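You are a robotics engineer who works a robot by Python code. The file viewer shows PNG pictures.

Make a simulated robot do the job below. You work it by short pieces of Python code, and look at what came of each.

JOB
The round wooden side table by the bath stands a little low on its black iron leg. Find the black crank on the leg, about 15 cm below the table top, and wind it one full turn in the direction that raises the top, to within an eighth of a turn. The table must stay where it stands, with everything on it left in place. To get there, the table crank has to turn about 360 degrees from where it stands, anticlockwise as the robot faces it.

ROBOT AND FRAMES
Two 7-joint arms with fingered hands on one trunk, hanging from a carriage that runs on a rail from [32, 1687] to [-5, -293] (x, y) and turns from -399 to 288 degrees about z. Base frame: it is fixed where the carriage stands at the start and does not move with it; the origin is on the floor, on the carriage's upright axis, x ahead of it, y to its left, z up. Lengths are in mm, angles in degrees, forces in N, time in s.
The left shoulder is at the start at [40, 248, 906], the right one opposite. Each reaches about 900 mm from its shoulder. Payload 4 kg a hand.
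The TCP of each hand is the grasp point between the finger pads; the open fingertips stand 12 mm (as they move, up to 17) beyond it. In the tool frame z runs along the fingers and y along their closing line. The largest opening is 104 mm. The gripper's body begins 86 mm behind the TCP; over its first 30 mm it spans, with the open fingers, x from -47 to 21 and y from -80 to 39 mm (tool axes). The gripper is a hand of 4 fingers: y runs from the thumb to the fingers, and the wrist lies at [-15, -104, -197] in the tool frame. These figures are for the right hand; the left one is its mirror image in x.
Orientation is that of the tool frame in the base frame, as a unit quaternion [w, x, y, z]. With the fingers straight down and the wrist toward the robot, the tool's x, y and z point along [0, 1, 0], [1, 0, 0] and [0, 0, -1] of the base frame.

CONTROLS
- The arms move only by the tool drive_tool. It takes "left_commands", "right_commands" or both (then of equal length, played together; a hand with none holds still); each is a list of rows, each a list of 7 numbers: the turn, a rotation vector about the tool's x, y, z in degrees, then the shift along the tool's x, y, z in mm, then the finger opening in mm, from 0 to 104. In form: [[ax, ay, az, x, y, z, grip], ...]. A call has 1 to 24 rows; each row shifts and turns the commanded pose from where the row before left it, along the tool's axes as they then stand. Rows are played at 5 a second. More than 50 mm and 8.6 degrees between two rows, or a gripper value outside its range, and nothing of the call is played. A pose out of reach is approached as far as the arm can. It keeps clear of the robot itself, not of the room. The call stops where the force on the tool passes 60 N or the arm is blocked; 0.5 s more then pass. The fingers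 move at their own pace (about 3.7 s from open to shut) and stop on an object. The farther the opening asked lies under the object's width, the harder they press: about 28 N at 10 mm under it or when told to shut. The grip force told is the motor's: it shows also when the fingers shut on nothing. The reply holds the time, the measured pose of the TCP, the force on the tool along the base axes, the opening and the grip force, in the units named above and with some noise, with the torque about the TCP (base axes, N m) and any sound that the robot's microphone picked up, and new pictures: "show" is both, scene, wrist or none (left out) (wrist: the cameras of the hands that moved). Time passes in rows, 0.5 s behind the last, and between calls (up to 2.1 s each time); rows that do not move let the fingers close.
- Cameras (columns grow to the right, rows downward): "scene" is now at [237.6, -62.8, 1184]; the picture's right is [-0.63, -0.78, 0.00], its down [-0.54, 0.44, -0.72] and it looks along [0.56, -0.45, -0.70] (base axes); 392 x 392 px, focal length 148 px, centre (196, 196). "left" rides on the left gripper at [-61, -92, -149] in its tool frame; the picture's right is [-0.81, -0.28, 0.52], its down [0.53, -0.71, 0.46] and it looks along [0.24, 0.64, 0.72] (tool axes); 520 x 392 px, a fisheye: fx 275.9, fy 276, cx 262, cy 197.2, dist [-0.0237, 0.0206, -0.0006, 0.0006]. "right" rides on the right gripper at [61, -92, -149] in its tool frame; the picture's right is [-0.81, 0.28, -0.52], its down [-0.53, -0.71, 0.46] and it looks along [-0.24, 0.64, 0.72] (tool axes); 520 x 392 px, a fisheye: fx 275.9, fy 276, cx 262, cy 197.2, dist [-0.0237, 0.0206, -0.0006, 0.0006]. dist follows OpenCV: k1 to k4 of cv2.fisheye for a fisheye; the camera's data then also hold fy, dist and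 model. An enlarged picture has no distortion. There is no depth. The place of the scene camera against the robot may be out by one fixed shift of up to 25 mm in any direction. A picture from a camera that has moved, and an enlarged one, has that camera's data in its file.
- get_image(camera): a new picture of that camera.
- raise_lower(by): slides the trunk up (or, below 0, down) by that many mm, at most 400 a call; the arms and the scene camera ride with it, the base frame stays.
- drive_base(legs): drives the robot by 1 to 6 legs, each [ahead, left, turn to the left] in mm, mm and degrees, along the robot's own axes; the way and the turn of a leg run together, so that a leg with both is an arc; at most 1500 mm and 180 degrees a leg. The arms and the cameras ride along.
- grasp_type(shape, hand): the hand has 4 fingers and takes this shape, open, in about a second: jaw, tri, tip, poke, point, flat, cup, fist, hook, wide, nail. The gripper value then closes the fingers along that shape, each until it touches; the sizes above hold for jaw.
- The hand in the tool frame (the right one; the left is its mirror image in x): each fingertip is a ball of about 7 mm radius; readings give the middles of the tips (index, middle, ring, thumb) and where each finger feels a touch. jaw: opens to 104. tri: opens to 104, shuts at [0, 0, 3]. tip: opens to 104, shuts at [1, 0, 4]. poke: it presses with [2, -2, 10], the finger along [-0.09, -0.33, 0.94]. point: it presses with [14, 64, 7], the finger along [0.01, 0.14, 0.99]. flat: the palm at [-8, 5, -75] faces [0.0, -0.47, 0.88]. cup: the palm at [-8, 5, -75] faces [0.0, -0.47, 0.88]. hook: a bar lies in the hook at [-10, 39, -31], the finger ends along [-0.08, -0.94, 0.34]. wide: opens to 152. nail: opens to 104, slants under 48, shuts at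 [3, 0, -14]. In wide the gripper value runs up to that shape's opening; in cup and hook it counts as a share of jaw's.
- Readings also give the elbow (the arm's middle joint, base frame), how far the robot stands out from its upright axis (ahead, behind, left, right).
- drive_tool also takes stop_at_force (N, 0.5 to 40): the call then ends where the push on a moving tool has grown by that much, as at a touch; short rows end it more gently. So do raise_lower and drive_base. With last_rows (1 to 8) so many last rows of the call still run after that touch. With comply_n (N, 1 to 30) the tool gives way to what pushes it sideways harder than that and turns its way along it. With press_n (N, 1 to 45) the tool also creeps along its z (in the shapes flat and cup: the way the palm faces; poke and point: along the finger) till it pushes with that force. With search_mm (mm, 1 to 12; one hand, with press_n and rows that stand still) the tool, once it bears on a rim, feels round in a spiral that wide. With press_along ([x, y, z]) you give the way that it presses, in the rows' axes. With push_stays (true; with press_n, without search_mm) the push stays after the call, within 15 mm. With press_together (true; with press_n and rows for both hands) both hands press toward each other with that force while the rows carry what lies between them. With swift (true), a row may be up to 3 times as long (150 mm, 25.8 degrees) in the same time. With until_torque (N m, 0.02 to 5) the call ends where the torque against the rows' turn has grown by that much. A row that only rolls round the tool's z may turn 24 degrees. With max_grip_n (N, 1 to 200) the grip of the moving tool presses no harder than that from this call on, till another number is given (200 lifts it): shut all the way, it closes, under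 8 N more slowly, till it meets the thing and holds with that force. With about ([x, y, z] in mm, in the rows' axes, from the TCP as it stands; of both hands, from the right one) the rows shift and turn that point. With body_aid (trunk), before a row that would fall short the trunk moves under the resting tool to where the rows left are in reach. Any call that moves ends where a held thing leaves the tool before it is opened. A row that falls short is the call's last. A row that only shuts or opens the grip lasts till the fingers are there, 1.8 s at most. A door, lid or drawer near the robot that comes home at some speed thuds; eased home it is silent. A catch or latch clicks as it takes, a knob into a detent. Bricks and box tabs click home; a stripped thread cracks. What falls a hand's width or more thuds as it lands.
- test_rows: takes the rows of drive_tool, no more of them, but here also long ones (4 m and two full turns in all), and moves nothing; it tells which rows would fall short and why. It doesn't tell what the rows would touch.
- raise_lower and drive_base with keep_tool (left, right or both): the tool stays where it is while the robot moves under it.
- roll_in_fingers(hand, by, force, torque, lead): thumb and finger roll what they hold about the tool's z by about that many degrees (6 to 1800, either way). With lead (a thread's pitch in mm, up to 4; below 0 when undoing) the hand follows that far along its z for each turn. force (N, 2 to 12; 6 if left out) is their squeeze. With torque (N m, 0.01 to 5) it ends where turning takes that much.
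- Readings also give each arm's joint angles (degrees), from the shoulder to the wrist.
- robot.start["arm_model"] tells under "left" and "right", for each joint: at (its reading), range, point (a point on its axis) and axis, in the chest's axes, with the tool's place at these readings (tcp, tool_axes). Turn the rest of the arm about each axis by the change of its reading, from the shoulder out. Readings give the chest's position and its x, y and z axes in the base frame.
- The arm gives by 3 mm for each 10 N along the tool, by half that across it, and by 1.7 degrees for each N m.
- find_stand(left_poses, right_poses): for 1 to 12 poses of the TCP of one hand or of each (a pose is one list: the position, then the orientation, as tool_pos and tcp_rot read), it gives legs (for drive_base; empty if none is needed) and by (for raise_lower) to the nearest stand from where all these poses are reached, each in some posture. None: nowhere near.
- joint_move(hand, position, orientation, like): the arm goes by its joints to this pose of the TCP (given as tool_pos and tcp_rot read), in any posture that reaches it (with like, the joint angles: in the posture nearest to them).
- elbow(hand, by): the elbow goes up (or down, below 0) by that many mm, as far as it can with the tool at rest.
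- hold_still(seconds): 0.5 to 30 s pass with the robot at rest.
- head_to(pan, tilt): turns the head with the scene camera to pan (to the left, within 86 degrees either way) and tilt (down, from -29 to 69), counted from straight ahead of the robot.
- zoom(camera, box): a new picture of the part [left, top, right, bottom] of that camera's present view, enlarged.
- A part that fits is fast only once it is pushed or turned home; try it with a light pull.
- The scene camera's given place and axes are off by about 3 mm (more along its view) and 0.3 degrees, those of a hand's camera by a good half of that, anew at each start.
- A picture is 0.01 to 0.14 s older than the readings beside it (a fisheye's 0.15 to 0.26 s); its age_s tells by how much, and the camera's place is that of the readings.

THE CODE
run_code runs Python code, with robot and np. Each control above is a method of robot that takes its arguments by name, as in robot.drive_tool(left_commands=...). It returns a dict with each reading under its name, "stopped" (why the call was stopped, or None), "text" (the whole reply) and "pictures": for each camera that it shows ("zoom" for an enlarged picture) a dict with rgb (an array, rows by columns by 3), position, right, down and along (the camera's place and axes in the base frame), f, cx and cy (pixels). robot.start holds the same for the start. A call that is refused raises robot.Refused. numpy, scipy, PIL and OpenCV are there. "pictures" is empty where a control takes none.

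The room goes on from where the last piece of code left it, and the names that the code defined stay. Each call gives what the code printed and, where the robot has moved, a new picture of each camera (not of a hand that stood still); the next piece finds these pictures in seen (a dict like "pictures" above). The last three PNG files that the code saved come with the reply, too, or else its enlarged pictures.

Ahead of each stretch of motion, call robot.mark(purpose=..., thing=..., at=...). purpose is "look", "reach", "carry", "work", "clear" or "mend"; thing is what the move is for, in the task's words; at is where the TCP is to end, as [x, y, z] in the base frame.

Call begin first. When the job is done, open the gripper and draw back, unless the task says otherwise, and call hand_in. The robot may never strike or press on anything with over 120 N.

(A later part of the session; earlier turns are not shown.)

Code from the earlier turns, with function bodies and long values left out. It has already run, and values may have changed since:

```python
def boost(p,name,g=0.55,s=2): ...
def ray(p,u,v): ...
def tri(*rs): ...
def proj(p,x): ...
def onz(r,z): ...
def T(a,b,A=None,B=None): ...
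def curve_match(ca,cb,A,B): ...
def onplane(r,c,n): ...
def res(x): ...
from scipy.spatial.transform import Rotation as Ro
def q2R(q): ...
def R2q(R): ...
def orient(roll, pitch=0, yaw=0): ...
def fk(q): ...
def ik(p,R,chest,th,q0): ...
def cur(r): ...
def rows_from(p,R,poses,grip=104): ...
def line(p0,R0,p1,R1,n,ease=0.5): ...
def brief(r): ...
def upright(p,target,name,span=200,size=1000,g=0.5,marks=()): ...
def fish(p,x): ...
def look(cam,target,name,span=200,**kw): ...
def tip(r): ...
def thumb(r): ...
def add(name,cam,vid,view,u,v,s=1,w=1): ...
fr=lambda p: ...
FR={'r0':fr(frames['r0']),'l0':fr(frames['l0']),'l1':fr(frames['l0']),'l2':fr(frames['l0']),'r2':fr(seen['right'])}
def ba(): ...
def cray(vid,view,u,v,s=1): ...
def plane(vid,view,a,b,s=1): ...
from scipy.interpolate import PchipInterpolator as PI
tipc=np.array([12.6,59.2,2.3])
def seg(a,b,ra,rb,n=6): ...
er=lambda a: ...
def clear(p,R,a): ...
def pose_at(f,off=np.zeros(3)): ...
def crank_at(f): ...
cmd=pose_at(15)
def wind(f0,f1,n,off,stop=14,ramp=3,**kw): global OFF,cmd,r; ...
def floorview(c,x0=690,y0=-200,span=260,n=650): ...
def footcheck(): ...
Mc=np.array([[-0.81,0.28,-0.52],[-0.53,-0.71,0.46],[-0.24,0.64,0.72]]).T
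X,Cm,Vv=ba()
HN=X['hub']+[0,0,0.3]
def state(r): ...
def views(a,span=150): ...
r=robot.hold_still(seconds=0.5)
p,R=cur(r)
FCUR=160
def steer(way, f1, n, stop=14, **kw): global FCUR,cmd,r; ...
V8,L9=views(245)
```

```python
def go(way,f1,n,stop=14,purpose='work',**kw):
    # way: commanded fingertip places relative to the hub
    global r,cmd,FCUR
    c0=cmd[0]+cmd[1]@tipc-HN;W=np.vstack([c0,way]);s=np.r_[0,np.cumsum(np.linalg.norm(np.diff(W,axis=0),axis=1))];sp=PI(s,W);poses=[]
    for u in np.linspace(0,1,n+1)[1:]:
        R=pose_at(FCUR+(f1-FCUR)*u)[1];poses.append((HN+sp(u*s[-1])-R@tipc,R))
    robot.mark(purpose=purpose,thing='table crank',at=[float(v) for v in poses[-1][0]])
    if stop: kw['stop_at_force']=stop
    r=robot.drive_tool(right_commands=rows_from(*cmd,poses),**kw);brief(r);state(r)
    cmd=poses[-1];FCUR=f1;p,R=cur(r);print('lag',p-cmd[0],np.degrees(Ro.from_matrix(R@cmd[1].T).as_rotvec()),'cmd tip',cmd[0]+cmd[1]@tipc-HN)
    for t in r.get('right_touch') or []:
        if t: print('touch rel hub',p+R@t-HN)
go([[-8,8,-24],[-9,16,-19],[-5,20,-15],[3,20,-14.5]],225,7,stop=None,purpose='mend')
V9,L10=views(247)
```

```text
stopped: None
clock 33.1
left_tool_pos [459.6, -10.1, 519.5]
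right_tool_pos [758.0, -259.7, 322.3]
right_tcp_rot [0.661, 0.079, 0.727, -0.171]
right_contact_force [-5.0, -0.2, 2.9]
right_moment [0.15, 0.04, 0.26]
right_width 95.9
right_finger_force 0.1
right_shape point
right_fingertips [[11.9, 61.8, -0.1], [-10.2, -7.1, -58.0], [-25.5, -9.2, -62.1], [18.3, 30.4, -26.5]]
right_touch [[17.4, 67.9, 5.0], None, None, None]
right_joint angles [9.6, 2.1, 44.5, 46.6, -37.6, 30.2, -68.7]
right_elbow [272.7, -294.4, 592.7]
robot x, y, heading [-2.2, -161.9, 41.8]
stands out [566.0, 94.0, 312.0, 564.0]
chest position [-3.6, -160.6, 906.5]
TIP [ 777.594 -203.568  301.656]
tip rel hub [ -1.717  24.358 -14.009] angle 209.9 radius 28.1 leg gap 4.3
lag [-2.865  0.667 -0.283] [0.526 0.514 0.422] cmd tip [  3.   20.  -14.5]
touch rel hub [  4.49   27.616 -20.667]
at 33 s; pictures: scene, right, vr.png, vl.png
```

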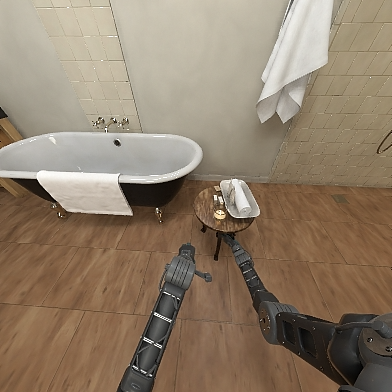

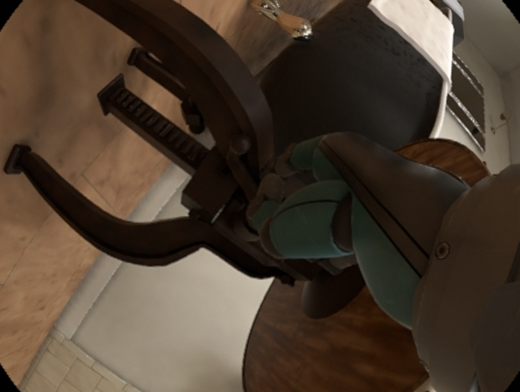

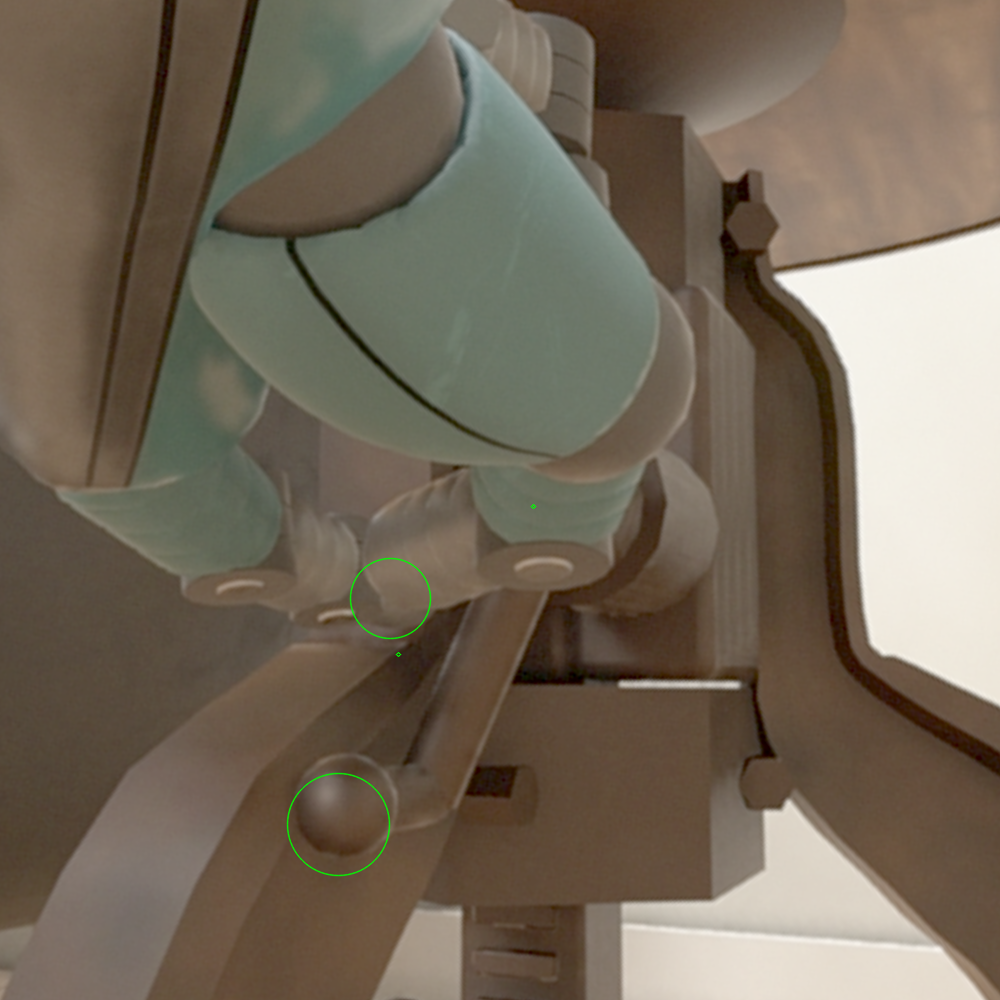

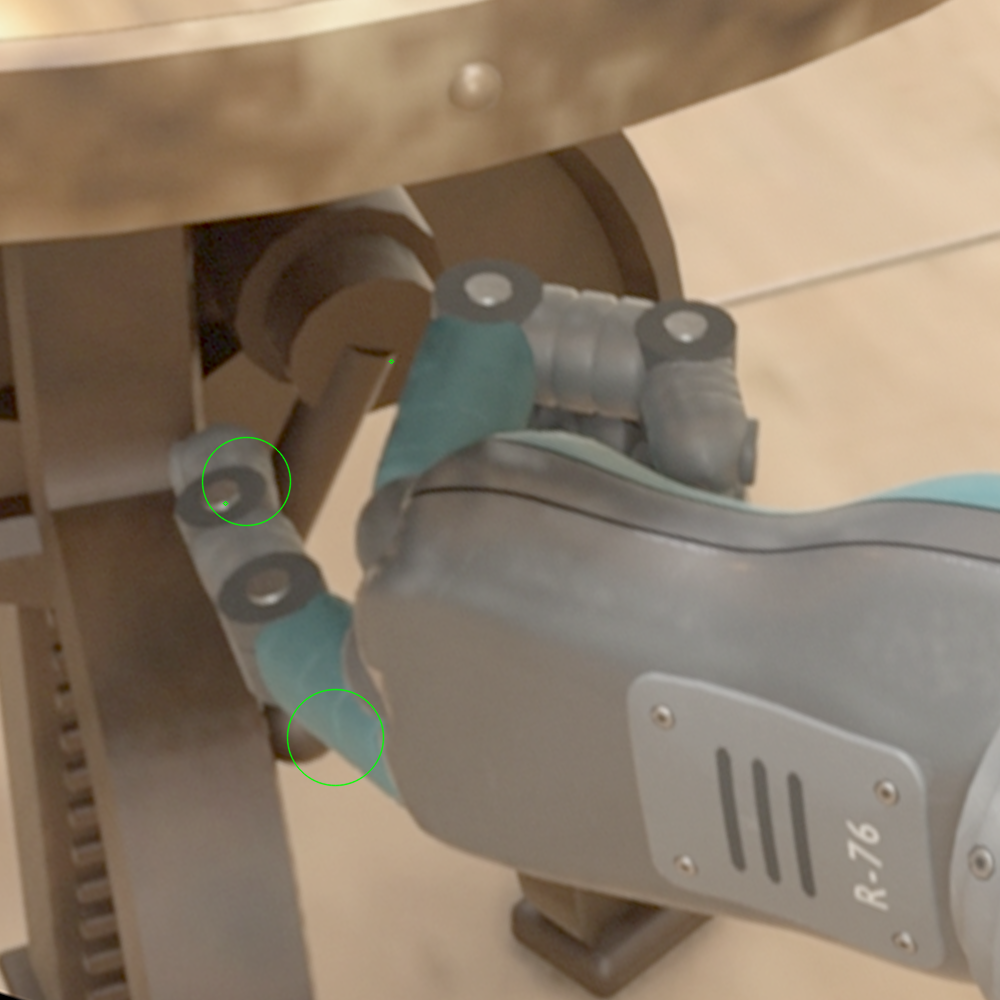

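```python
go([[6,14,-12.5],[7.5,4,-16],[7.5,-1,-21],[7,-3.5,-26]],245,6,stop=20)
V10,L11=views(275)
```

```text
stopped: None
clock 34.8
left_tool_pos [456.2, -6.9, 518.1]
right_tool_pos [757.0, -271.2, 314.2]
right_tcp_rot [0.663, 0.098, 0.724, -0.163]
right_contact_force [-12.8, 6.9, 14.2]
right_moment [1.15, -0.17, 1.05]
right_width 0.0
right_finger_force 0.0
right_shape point
right_fingertips [[6.7, 70.8, -3.0], [-10.2, -7.1, -58.0], [-25.5, -9.2, -62.1], [18.3, 30.4, -26.5]]
right_touch [[11.0, 76.7, 1.1], None, None, None]
right_joint angles [10.8, 3.9, 46.6, 41.7, -36.1, 34.5, -69.7]
right_elbow [281.5, -296.5, 593.2]
robot x, y, heading [-2.2, -161.9, 41.8]
stands out [564.0, 94.0, 314.0, 572.0]
chest position [-5.0, -158.6, 907.1]
TIP [ 778.886 -204.922  300.245]
tip rel hub [ -0.424  23.004 -15.42 ] angle 213.8 radius 27.7 leg gap 2.5
lag [-5.042 11.424  3.124] [ 2.532 -0.419  2.596] cmd tip [  7.   -3.5 -26. ]
touch rel hub [  5.057  26.658 -20.589]
at 35 s; pictures: scene, right, left, vr.png, vl.png
```

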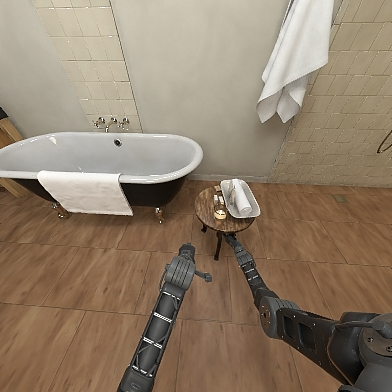

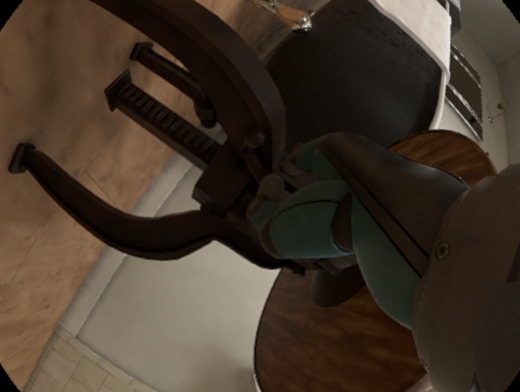

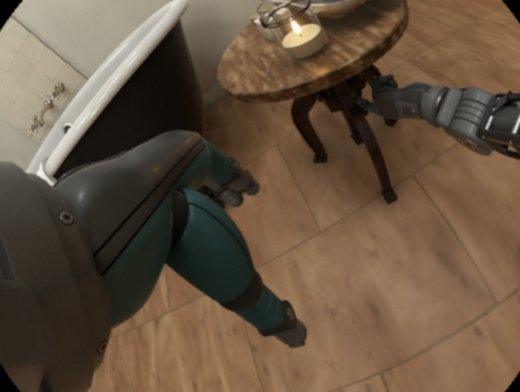

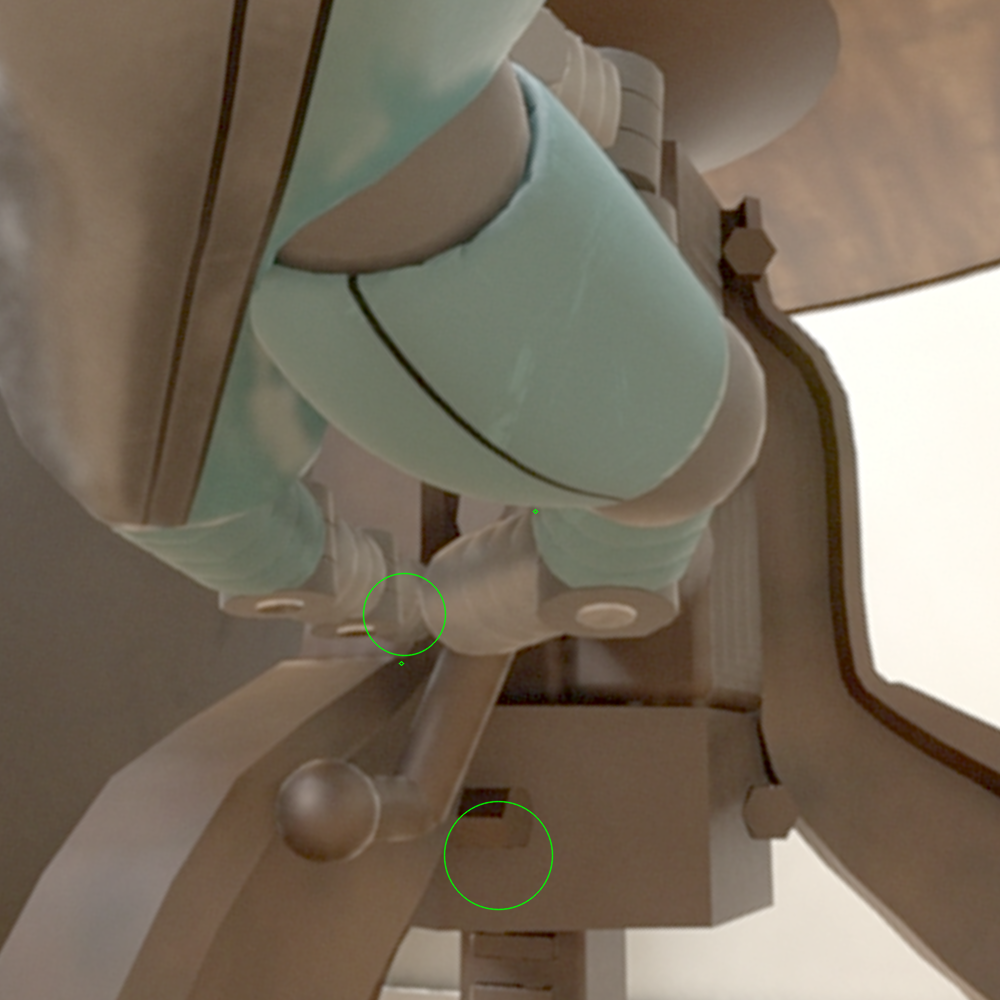

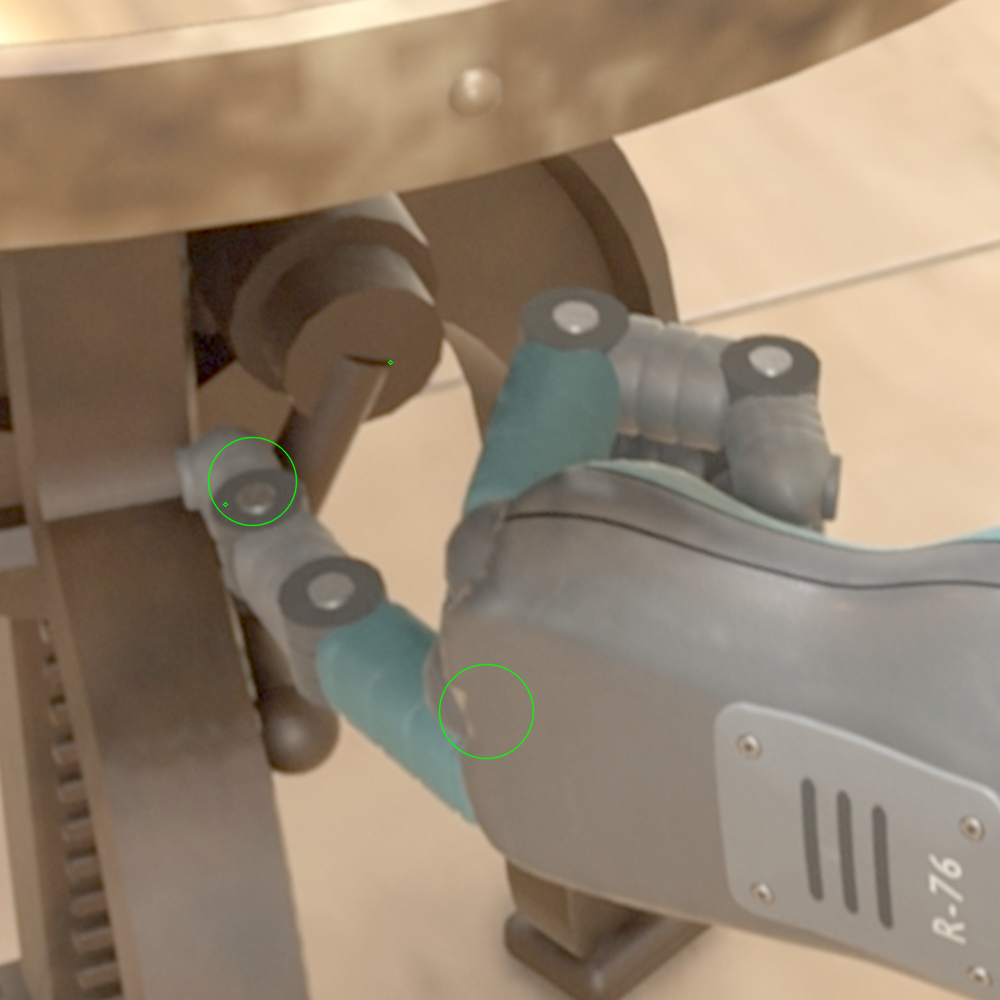

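```python
go([[1,16,-15],[-7,20.5,-13],[-17,20.5,-20],[-22,20.5,-27]],245,8,stop=None,purpose='mend')
V11,L12=views(247);footcheck()
```

```text
stopped: None
clock 37.0
left_tool_pos [459.7, -8.9, 518.1]
right_tool_pos [733.4, -258.9, 310.7]
right_tcp_rot [0.657, 0.097, 0.722, -0.193]
right_contact_force [-1.1, -0.2, -0.4]
right_moment [-0.02, -0.01, 0.02]
right_width 0.0
right_finger_force 0.0
right_shape point
right_fingertips [[14.1, 62.4, 0.2], [-10.2, -7.1, -58.0], [-25.5, -9.2, -62.1], [18.3, 30.4, -26.5]]
right_joint angles [7.8, -1.4, 44.6, 48.6, -29.5, 30.1, -77.5]
right_elbow [249.9, -287.8, 588.4]
robot x, y, heading [-2.2, -161.9, 41.8]
stands out [550.0, 94.0, 311.0, 547.0]
chest position [-3.6, -159.9, 907.0]
TIP [ 756.5   -204.008  287.336]
tip rel hub [-22.811  23.918 -28.329] angle 229.8 radius 37.1 leg gap 0.4
lag [ 0.358 -0.276  0.624] [0.004 0.288 0.258] cmd tip [-22.   20.5 -27. ]
at 37 s; pictures: scene, right, vr.png, vl.png, foot.png
```

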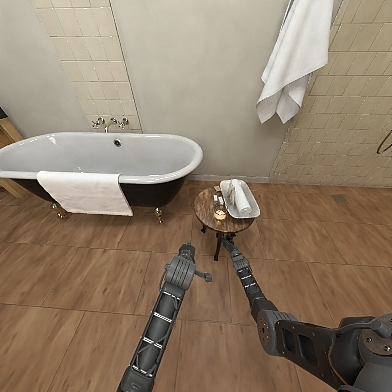

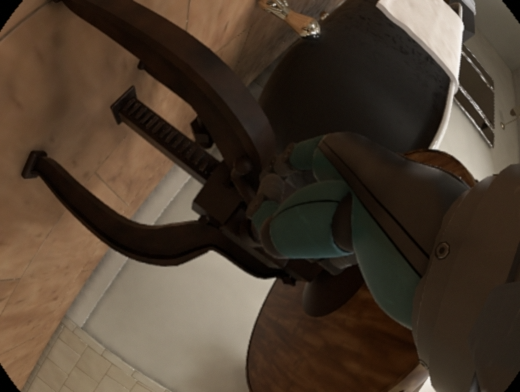

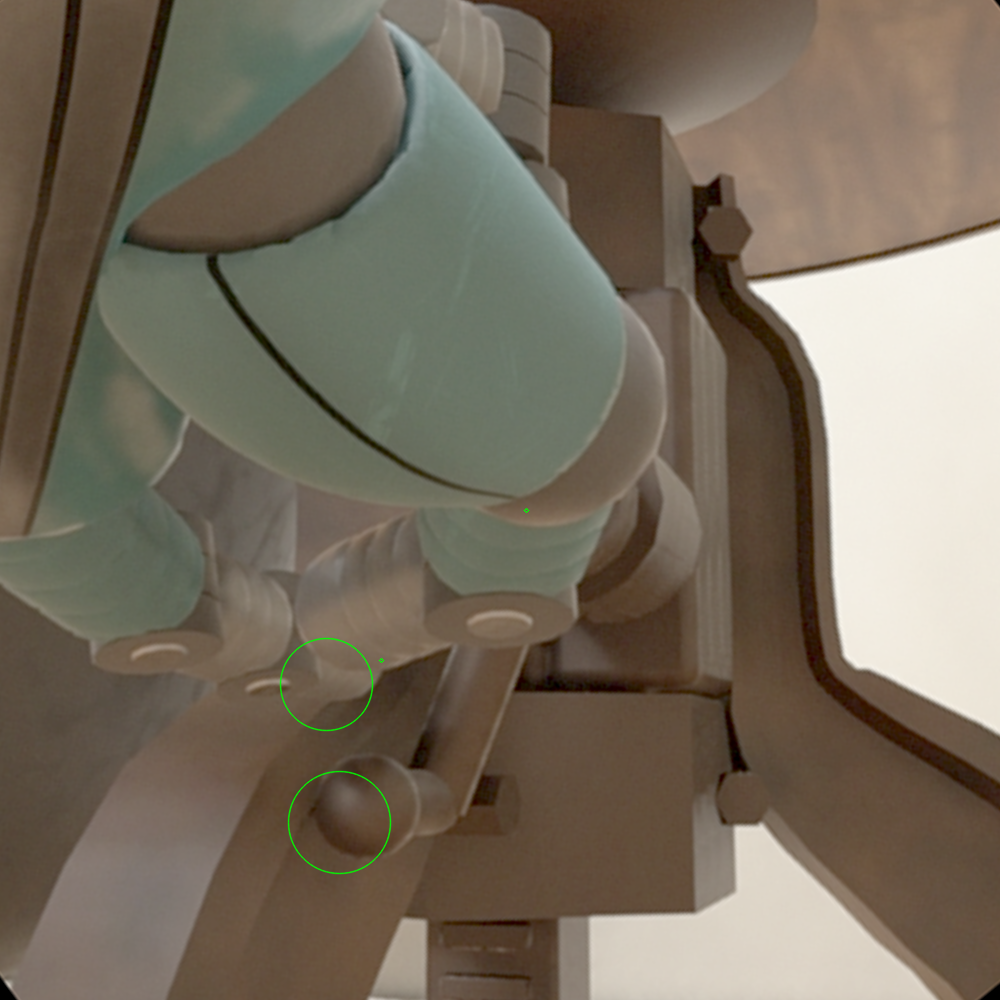

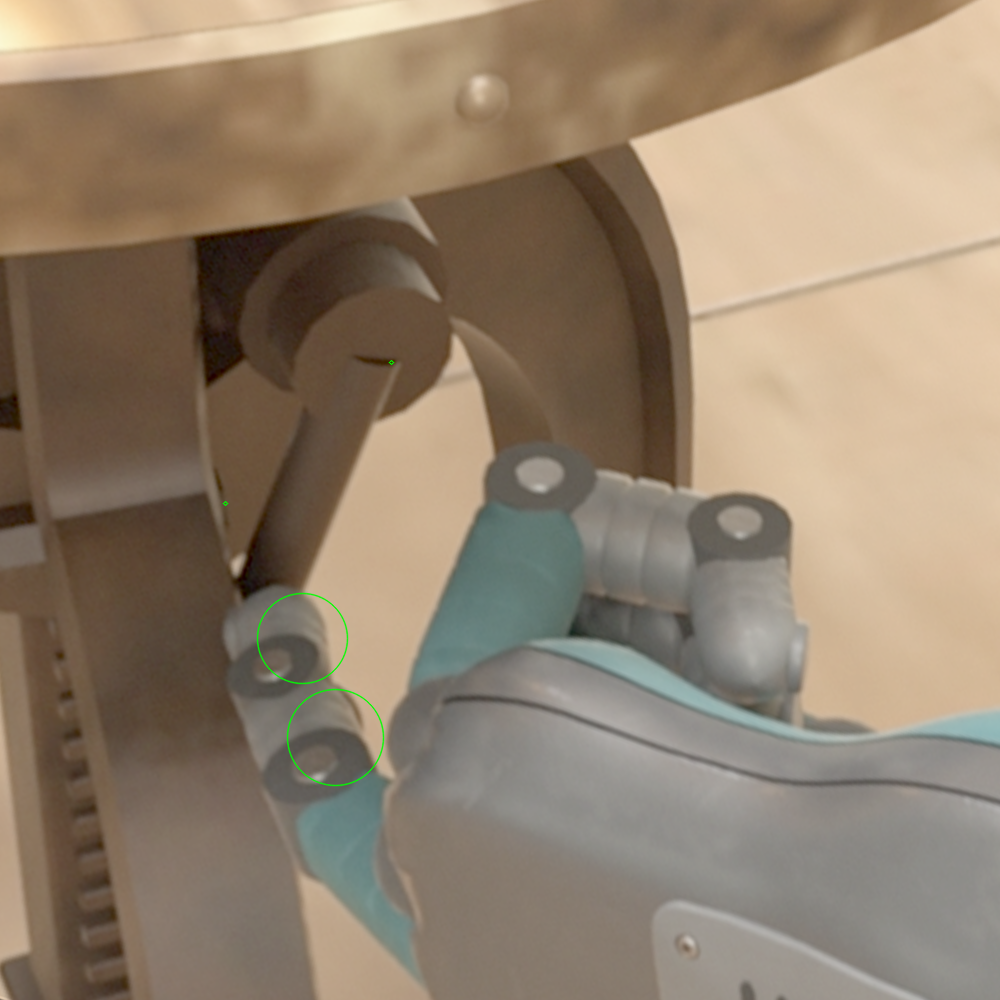

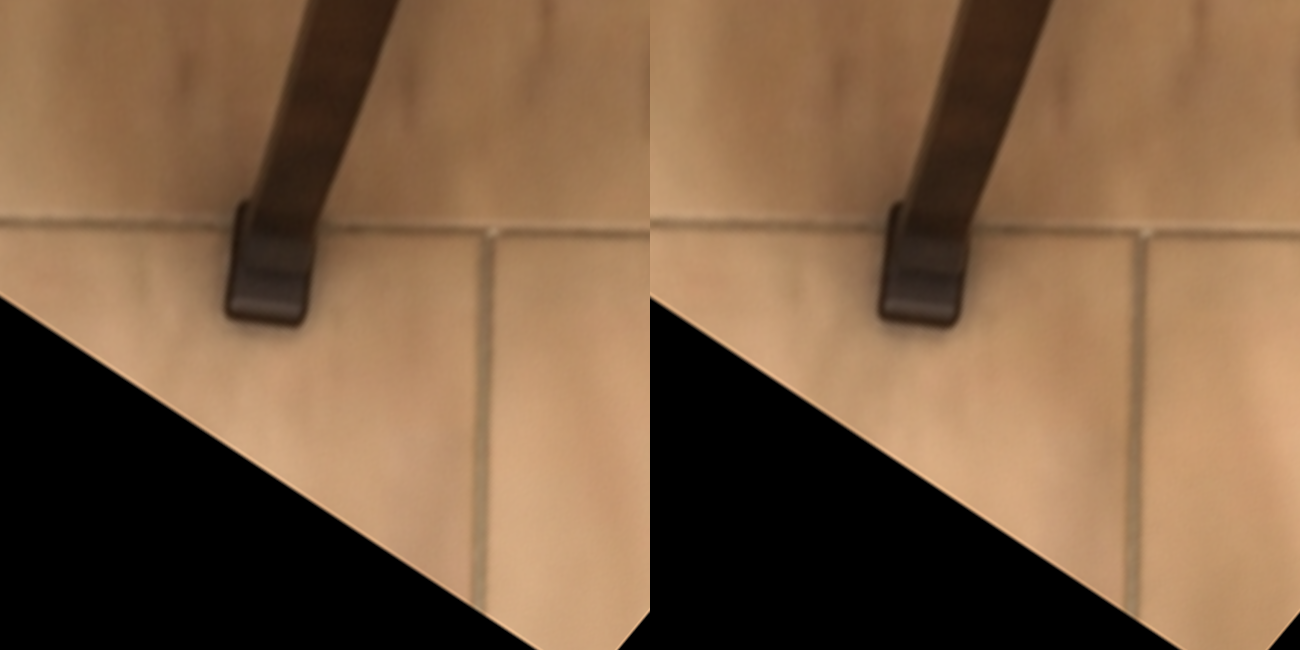

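```python
def relray(view,uv,ref,refuv):
    d=proj(view,X[ref])-np.array(refuv);return ray(view,*(np.array(uv)+d))
bb,e=tri(relray(V11,(364,805),'box',(695,912)),relray(V9,(347,804),'box',(711,899)),relray(V10,(327,809),'box',(711,925)),relray(L11,(293,730),'kr',(197,501)),relray(L9,(303,732),'kr',(208,499)))
print(bb-HN,e)
p,R=cur(r);FR['r11']=R@Mc;Vv['r11']=np.zeros(6)
bb,e=tri(cray('r11',V11,364,805),relray(L11,(293,730),'kr',(197,501)),relray(L9,(303,732),'kr',(208,499)));print(bb-HN,e)
tt,e=tri(cray('r11',V11,333,660),relray(L12,(280,630),'kr',(205,495)));print(tt-HN,e)
print(proj(V11,X['box']))
```

```text
[-23.417  21.396 -47.604] [1.5, 0.9, 0.5, 0.7, 1.2]
[-21.737  20.661 -49.24 ] [2.2, 0.9, 1.4]
[-22.807  23.913 -27.691] [0.5, 0.5]
[679.272 927.731]
at 37 s; pictures: none, as the robot has not moved
```

```python
go([[-23.5,17.8,-30],[-23.5,17.3,-35],[-23.5,15.5,-40],[-23.5,9,-43.5],[-23.5,1,-45.5],[-23.5,-8,-47]],250,9,stop=16)
V12,L13=views(268)
```

```text
stopped: None
clock 39.3
left_tool_pos [459.4, -9.1, 518.0]
right_tool_pos [730.6, -286.9, 290.6]
right_tcp_rot [0.655, 0.105, 0.722, -0.197]
right_contact_force [-0.4, 0.5, 0.2]
right_moment [-0.02, 0.02, 0.0]
right_width 0.0
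right_finger_force 0.0
right_shape point
right_fingertips [[14.1, 62.4, 0.2], [-10.2, -7.1, -58.0], [-25.5, -9.2, -62.1], [18.3, 30.4, -26.5]]
right_joint angles [9.3, 2.4, 47.0, 39.8, -28.1, 35.6, -78.8]
right_elbow [273.7, -299.7, 591.8]
robot x, y, heading [-2.2, -162.0, 41.8]
stands out [529.0, 94.0, 312.0, 568.0]
chest position [-3.8, -160.1, 907.0]
TIP [ 754.65  -232.304  267.503]
tip rel hub [-24.661  -4.377 -48.162] angle 275.2 radius 48.4 leg gap 28.1
lag [-0.04  -0.184  0.592] [0.169 0.201 0.313] cmd tip [-23.5  -8.  -47. ]
at 39 s; pictures: scene, right, vr.png, vl.png
```

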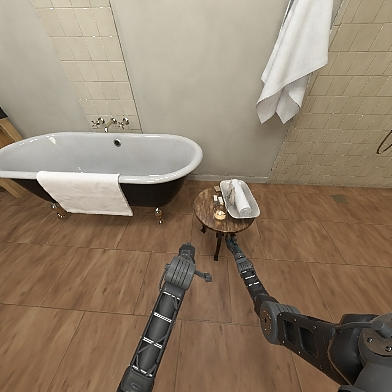

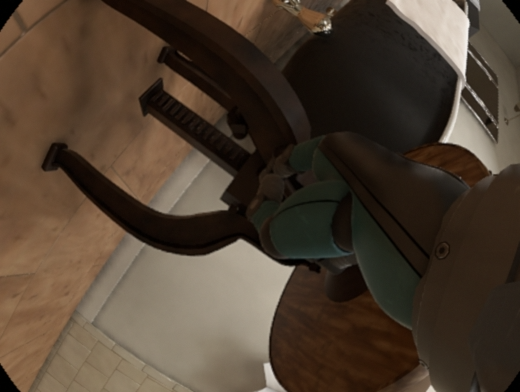

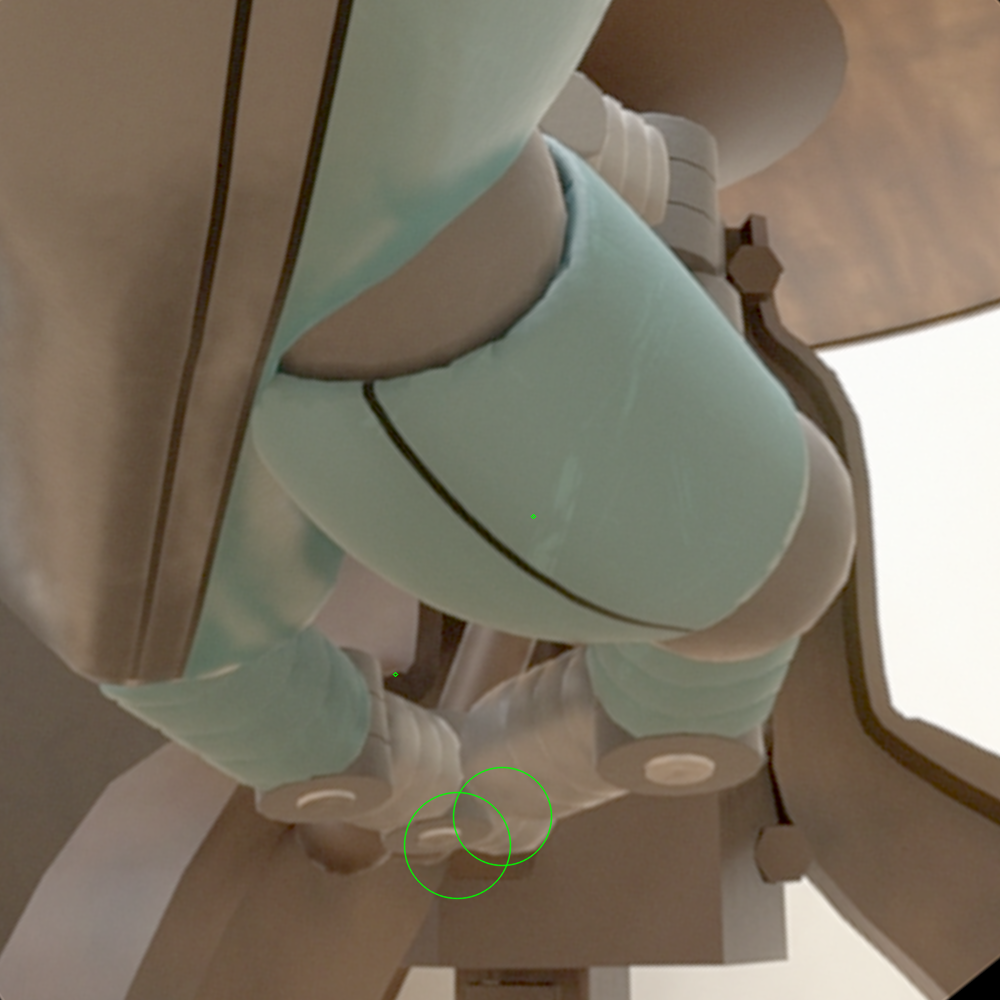

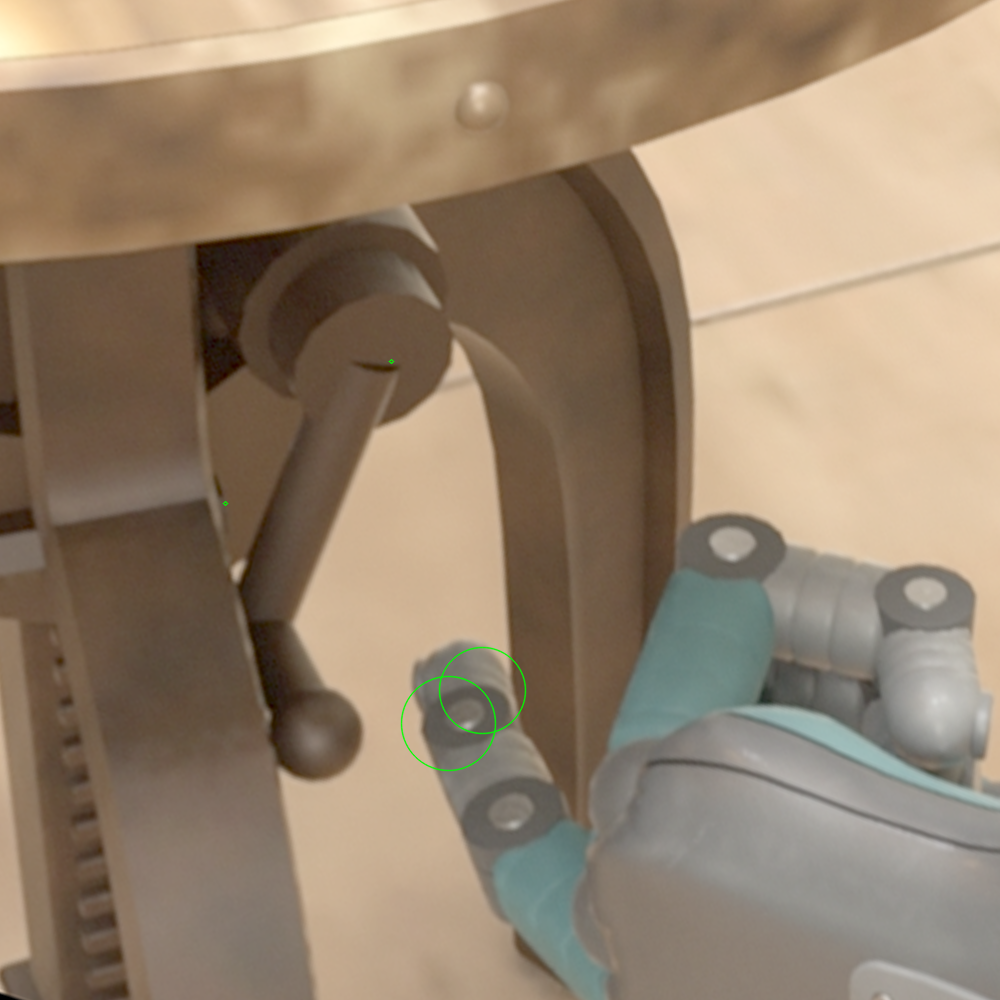

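```python
bb,e=tri(relray(V12,(345,820),'box',(722,963)),relray(L13,(317,735),'kr',(205,501)));print(bb-HN,e)
go([[-23.5,1,-34],[-23.5,11,-29],[-23.5,18.2,-29.5]],245,5,stop=None,purpose='mend')
V13,L14=views(248.5)
```

```text
[-25.005  19.769 -48.394] [0.1, 0.1]
stopped: None
clock 40.7
left_tool_pos [460.1, -8.7, 518.1]
right_tool_pos [733.1, -259.6, 309.4]
right_tcp_rot [0.657, 0.1, 0.722, -0.192]
right_contact_force [0.4, -0.3, 0.3]
right_moment [-0.01, 0.01, 0.0]
right_width 0.0
right_finger_force 0.1
right_shape point
right_fingertips [[14.1, 62.4, 0.2], [-10.2, -7.1, -58.0], [-25.5, -9.2, -62.1], [18.3, 30.4, -26.5]]
right_joint angles [7.9, -1.2, 44.8, 47.8, -29.1, 30.8, -77.7]
right_elbow [250.7, -286.0, 586.4]
robot x, y, heading [-2.2, -161.9, 41.8]
stands out [548.0, 94.0, 311.0, 548.0]
chest position [-3.3, -159.8, 907.0]
TIP [ 756.397 -204.653  286.364]
tip rel hub [-22.913  23.273 -29.301] angle 231.5 radius 37.4 leg gap 0.1
lag [1.558 1.324 1.824] [0.313 0.21  0.085] cmd tip [-23.5  18.2 -29.5]
at 41 s; pictures: scene, right, vr.png, vl.png
```

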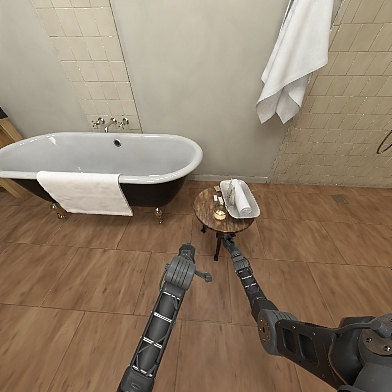

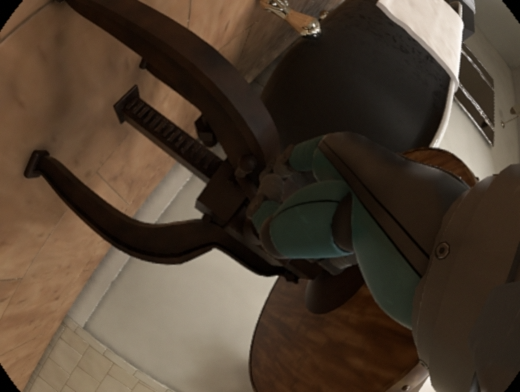

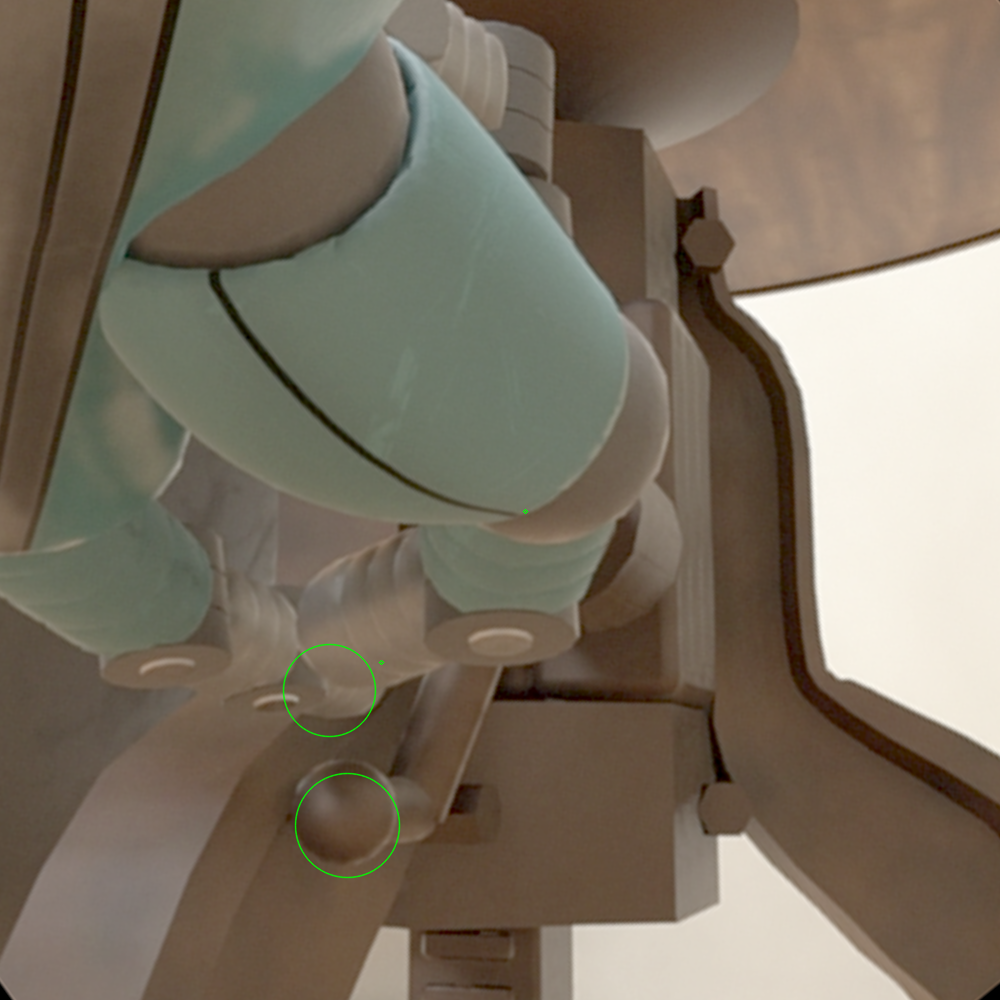

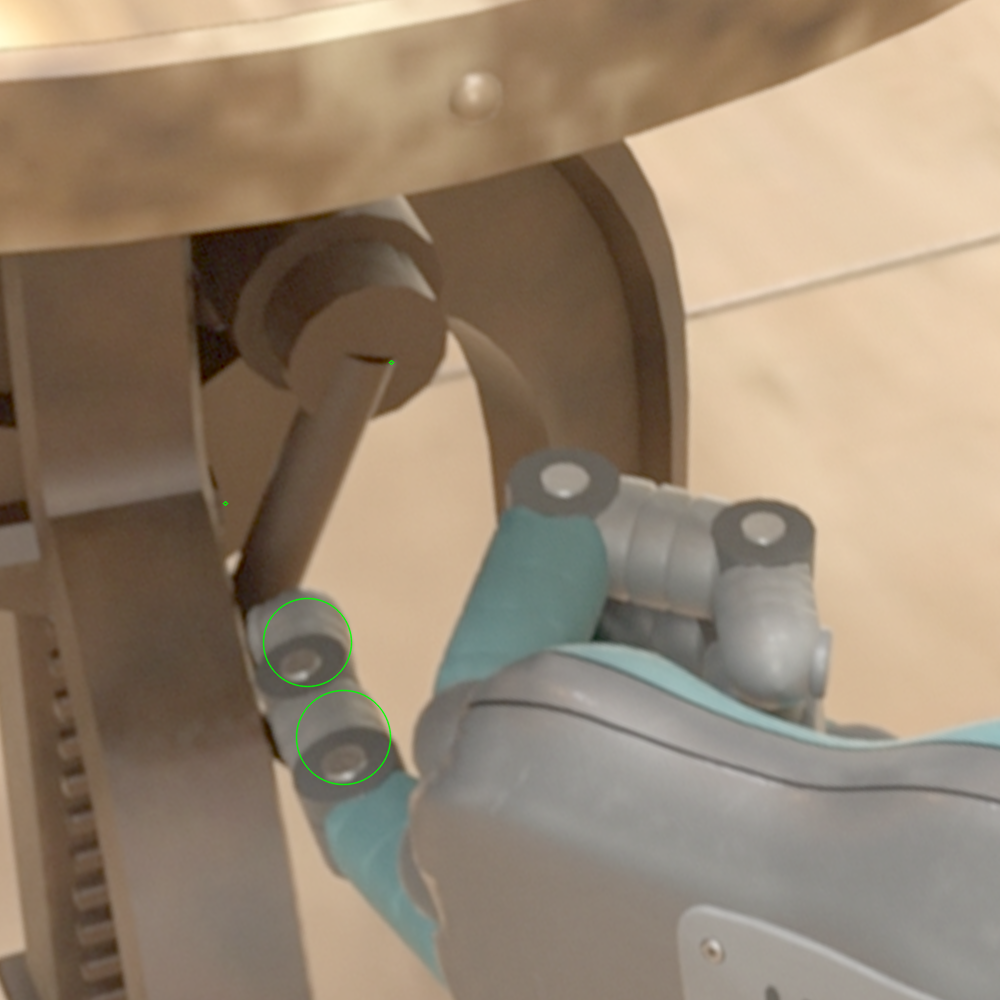

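```python
r=robot.hold_still(seconds=0.5);state(r);print(r['right_fingertips'][0],r['right_mean force'])
V13,L14=views(248.5)
```

```text
tip rel hub [-23.093  23.034 -29.236] angle 231.8 radius 37.2 leg gap 0.4
[14.1, 62.4, 0.2] [-0.11, -0.04, -0.2]
at 41 s; pictures: scene, vr.png, vl.png
```

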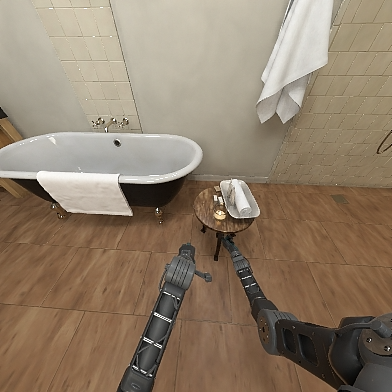

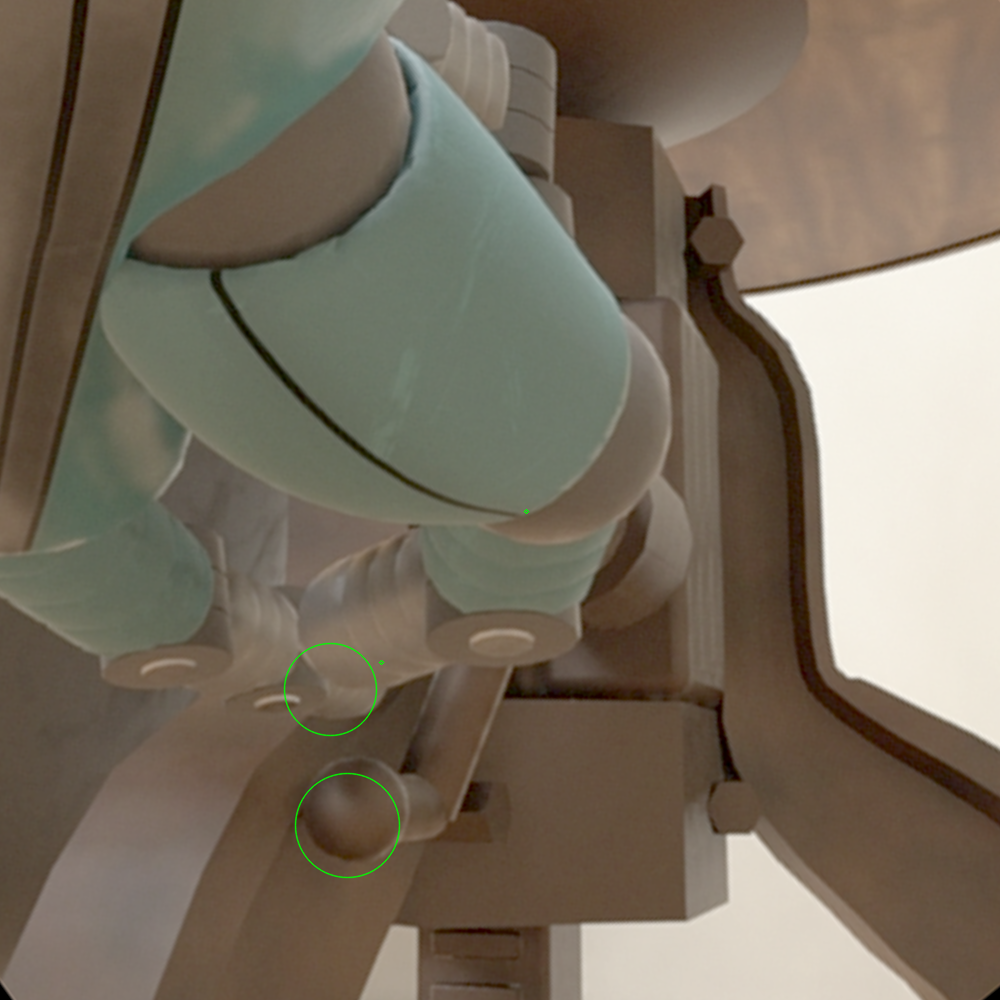

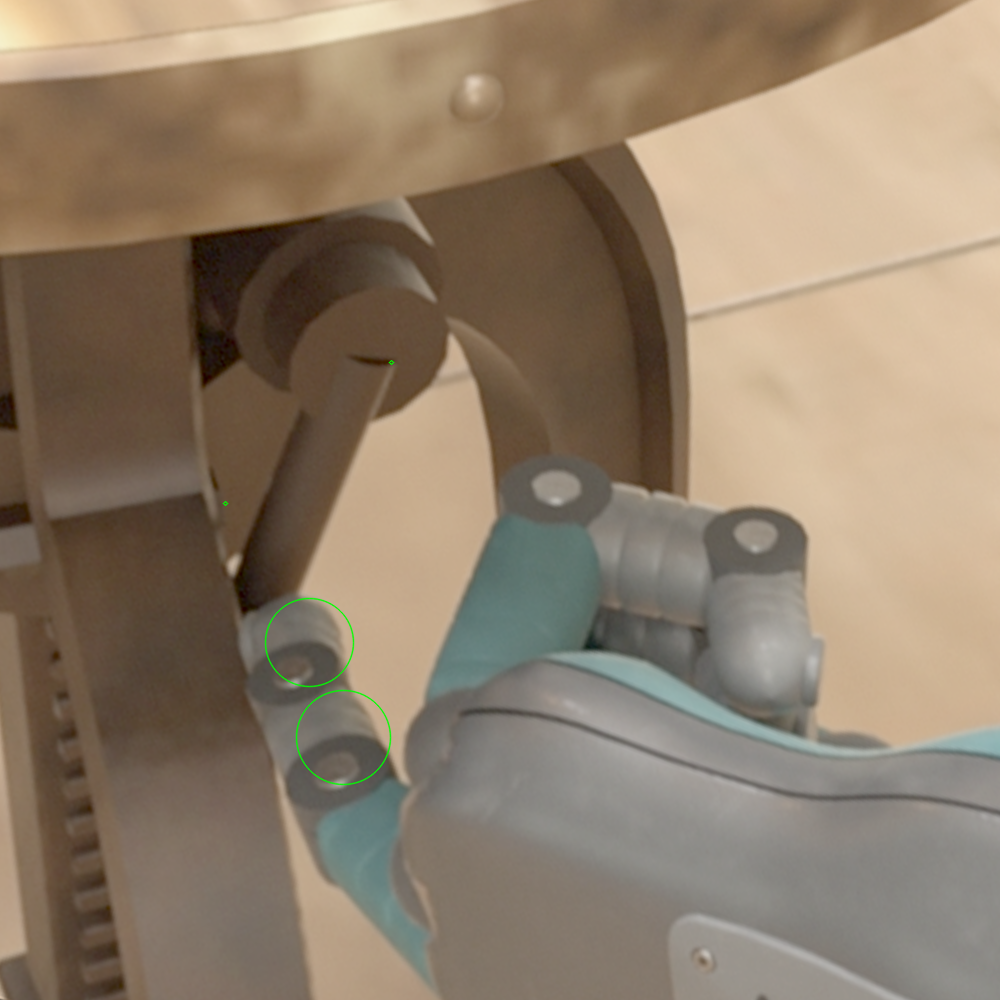

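```python
go([[-25,19,-34],[-25,19.7,-41],[-25,19.7,-53]],245,7,stop=18)
V14,L15=views(260)
```

```text
stopped: None
clock 43.3
left_tool_pos [460.9, -12.3, 517.7]
right_tool_pos [734.8, -262.0, 288.3]
right_tcp_rot [0.661, 0.107, 0.72, -0.183]
right_contact_force [-3.7, -2.2, 13.5]
right_moment [0.67, -0.15, 0.22]
right_width 96.0
right_finger_force 0.0
right_shape point
right_fingertips [[10.9, 60.3, 1.0], [-10.2, -7.1, -58.0], [-25.5, -9.2, -62.1], [18.3, 30.4, -26.5]]
right_touch [[11.6, 61.1, 0.2], None, None, None]
right_joint angles [12.1, 2.5, 47.0, 35.3, -27.7, 38.6, -80.8]
right_elbow [283.8, -288.1, 595.1]
robot x, y, heading [-2.1, -162.0, 41.8]
stands out [547.0, 94.0, 311.0, 550.0]
chest position [-2.7, -161.6, 907.4]
TIP [ 758.457 -208.48   270.083]
tip rel hub [-20.853  19.446 -45.582] angle 246.9 radius 49.6 leg gap 6.9
lag [ 4.758 -2.576  4.224] [ 1.494 -0.529  0.253] cmd tip [-25.   19.7 -53. ]
touch rel hub [-21.339  20.437 -46.326]
at 43 s; pictures: scene, right, vr.png, vl.png
```

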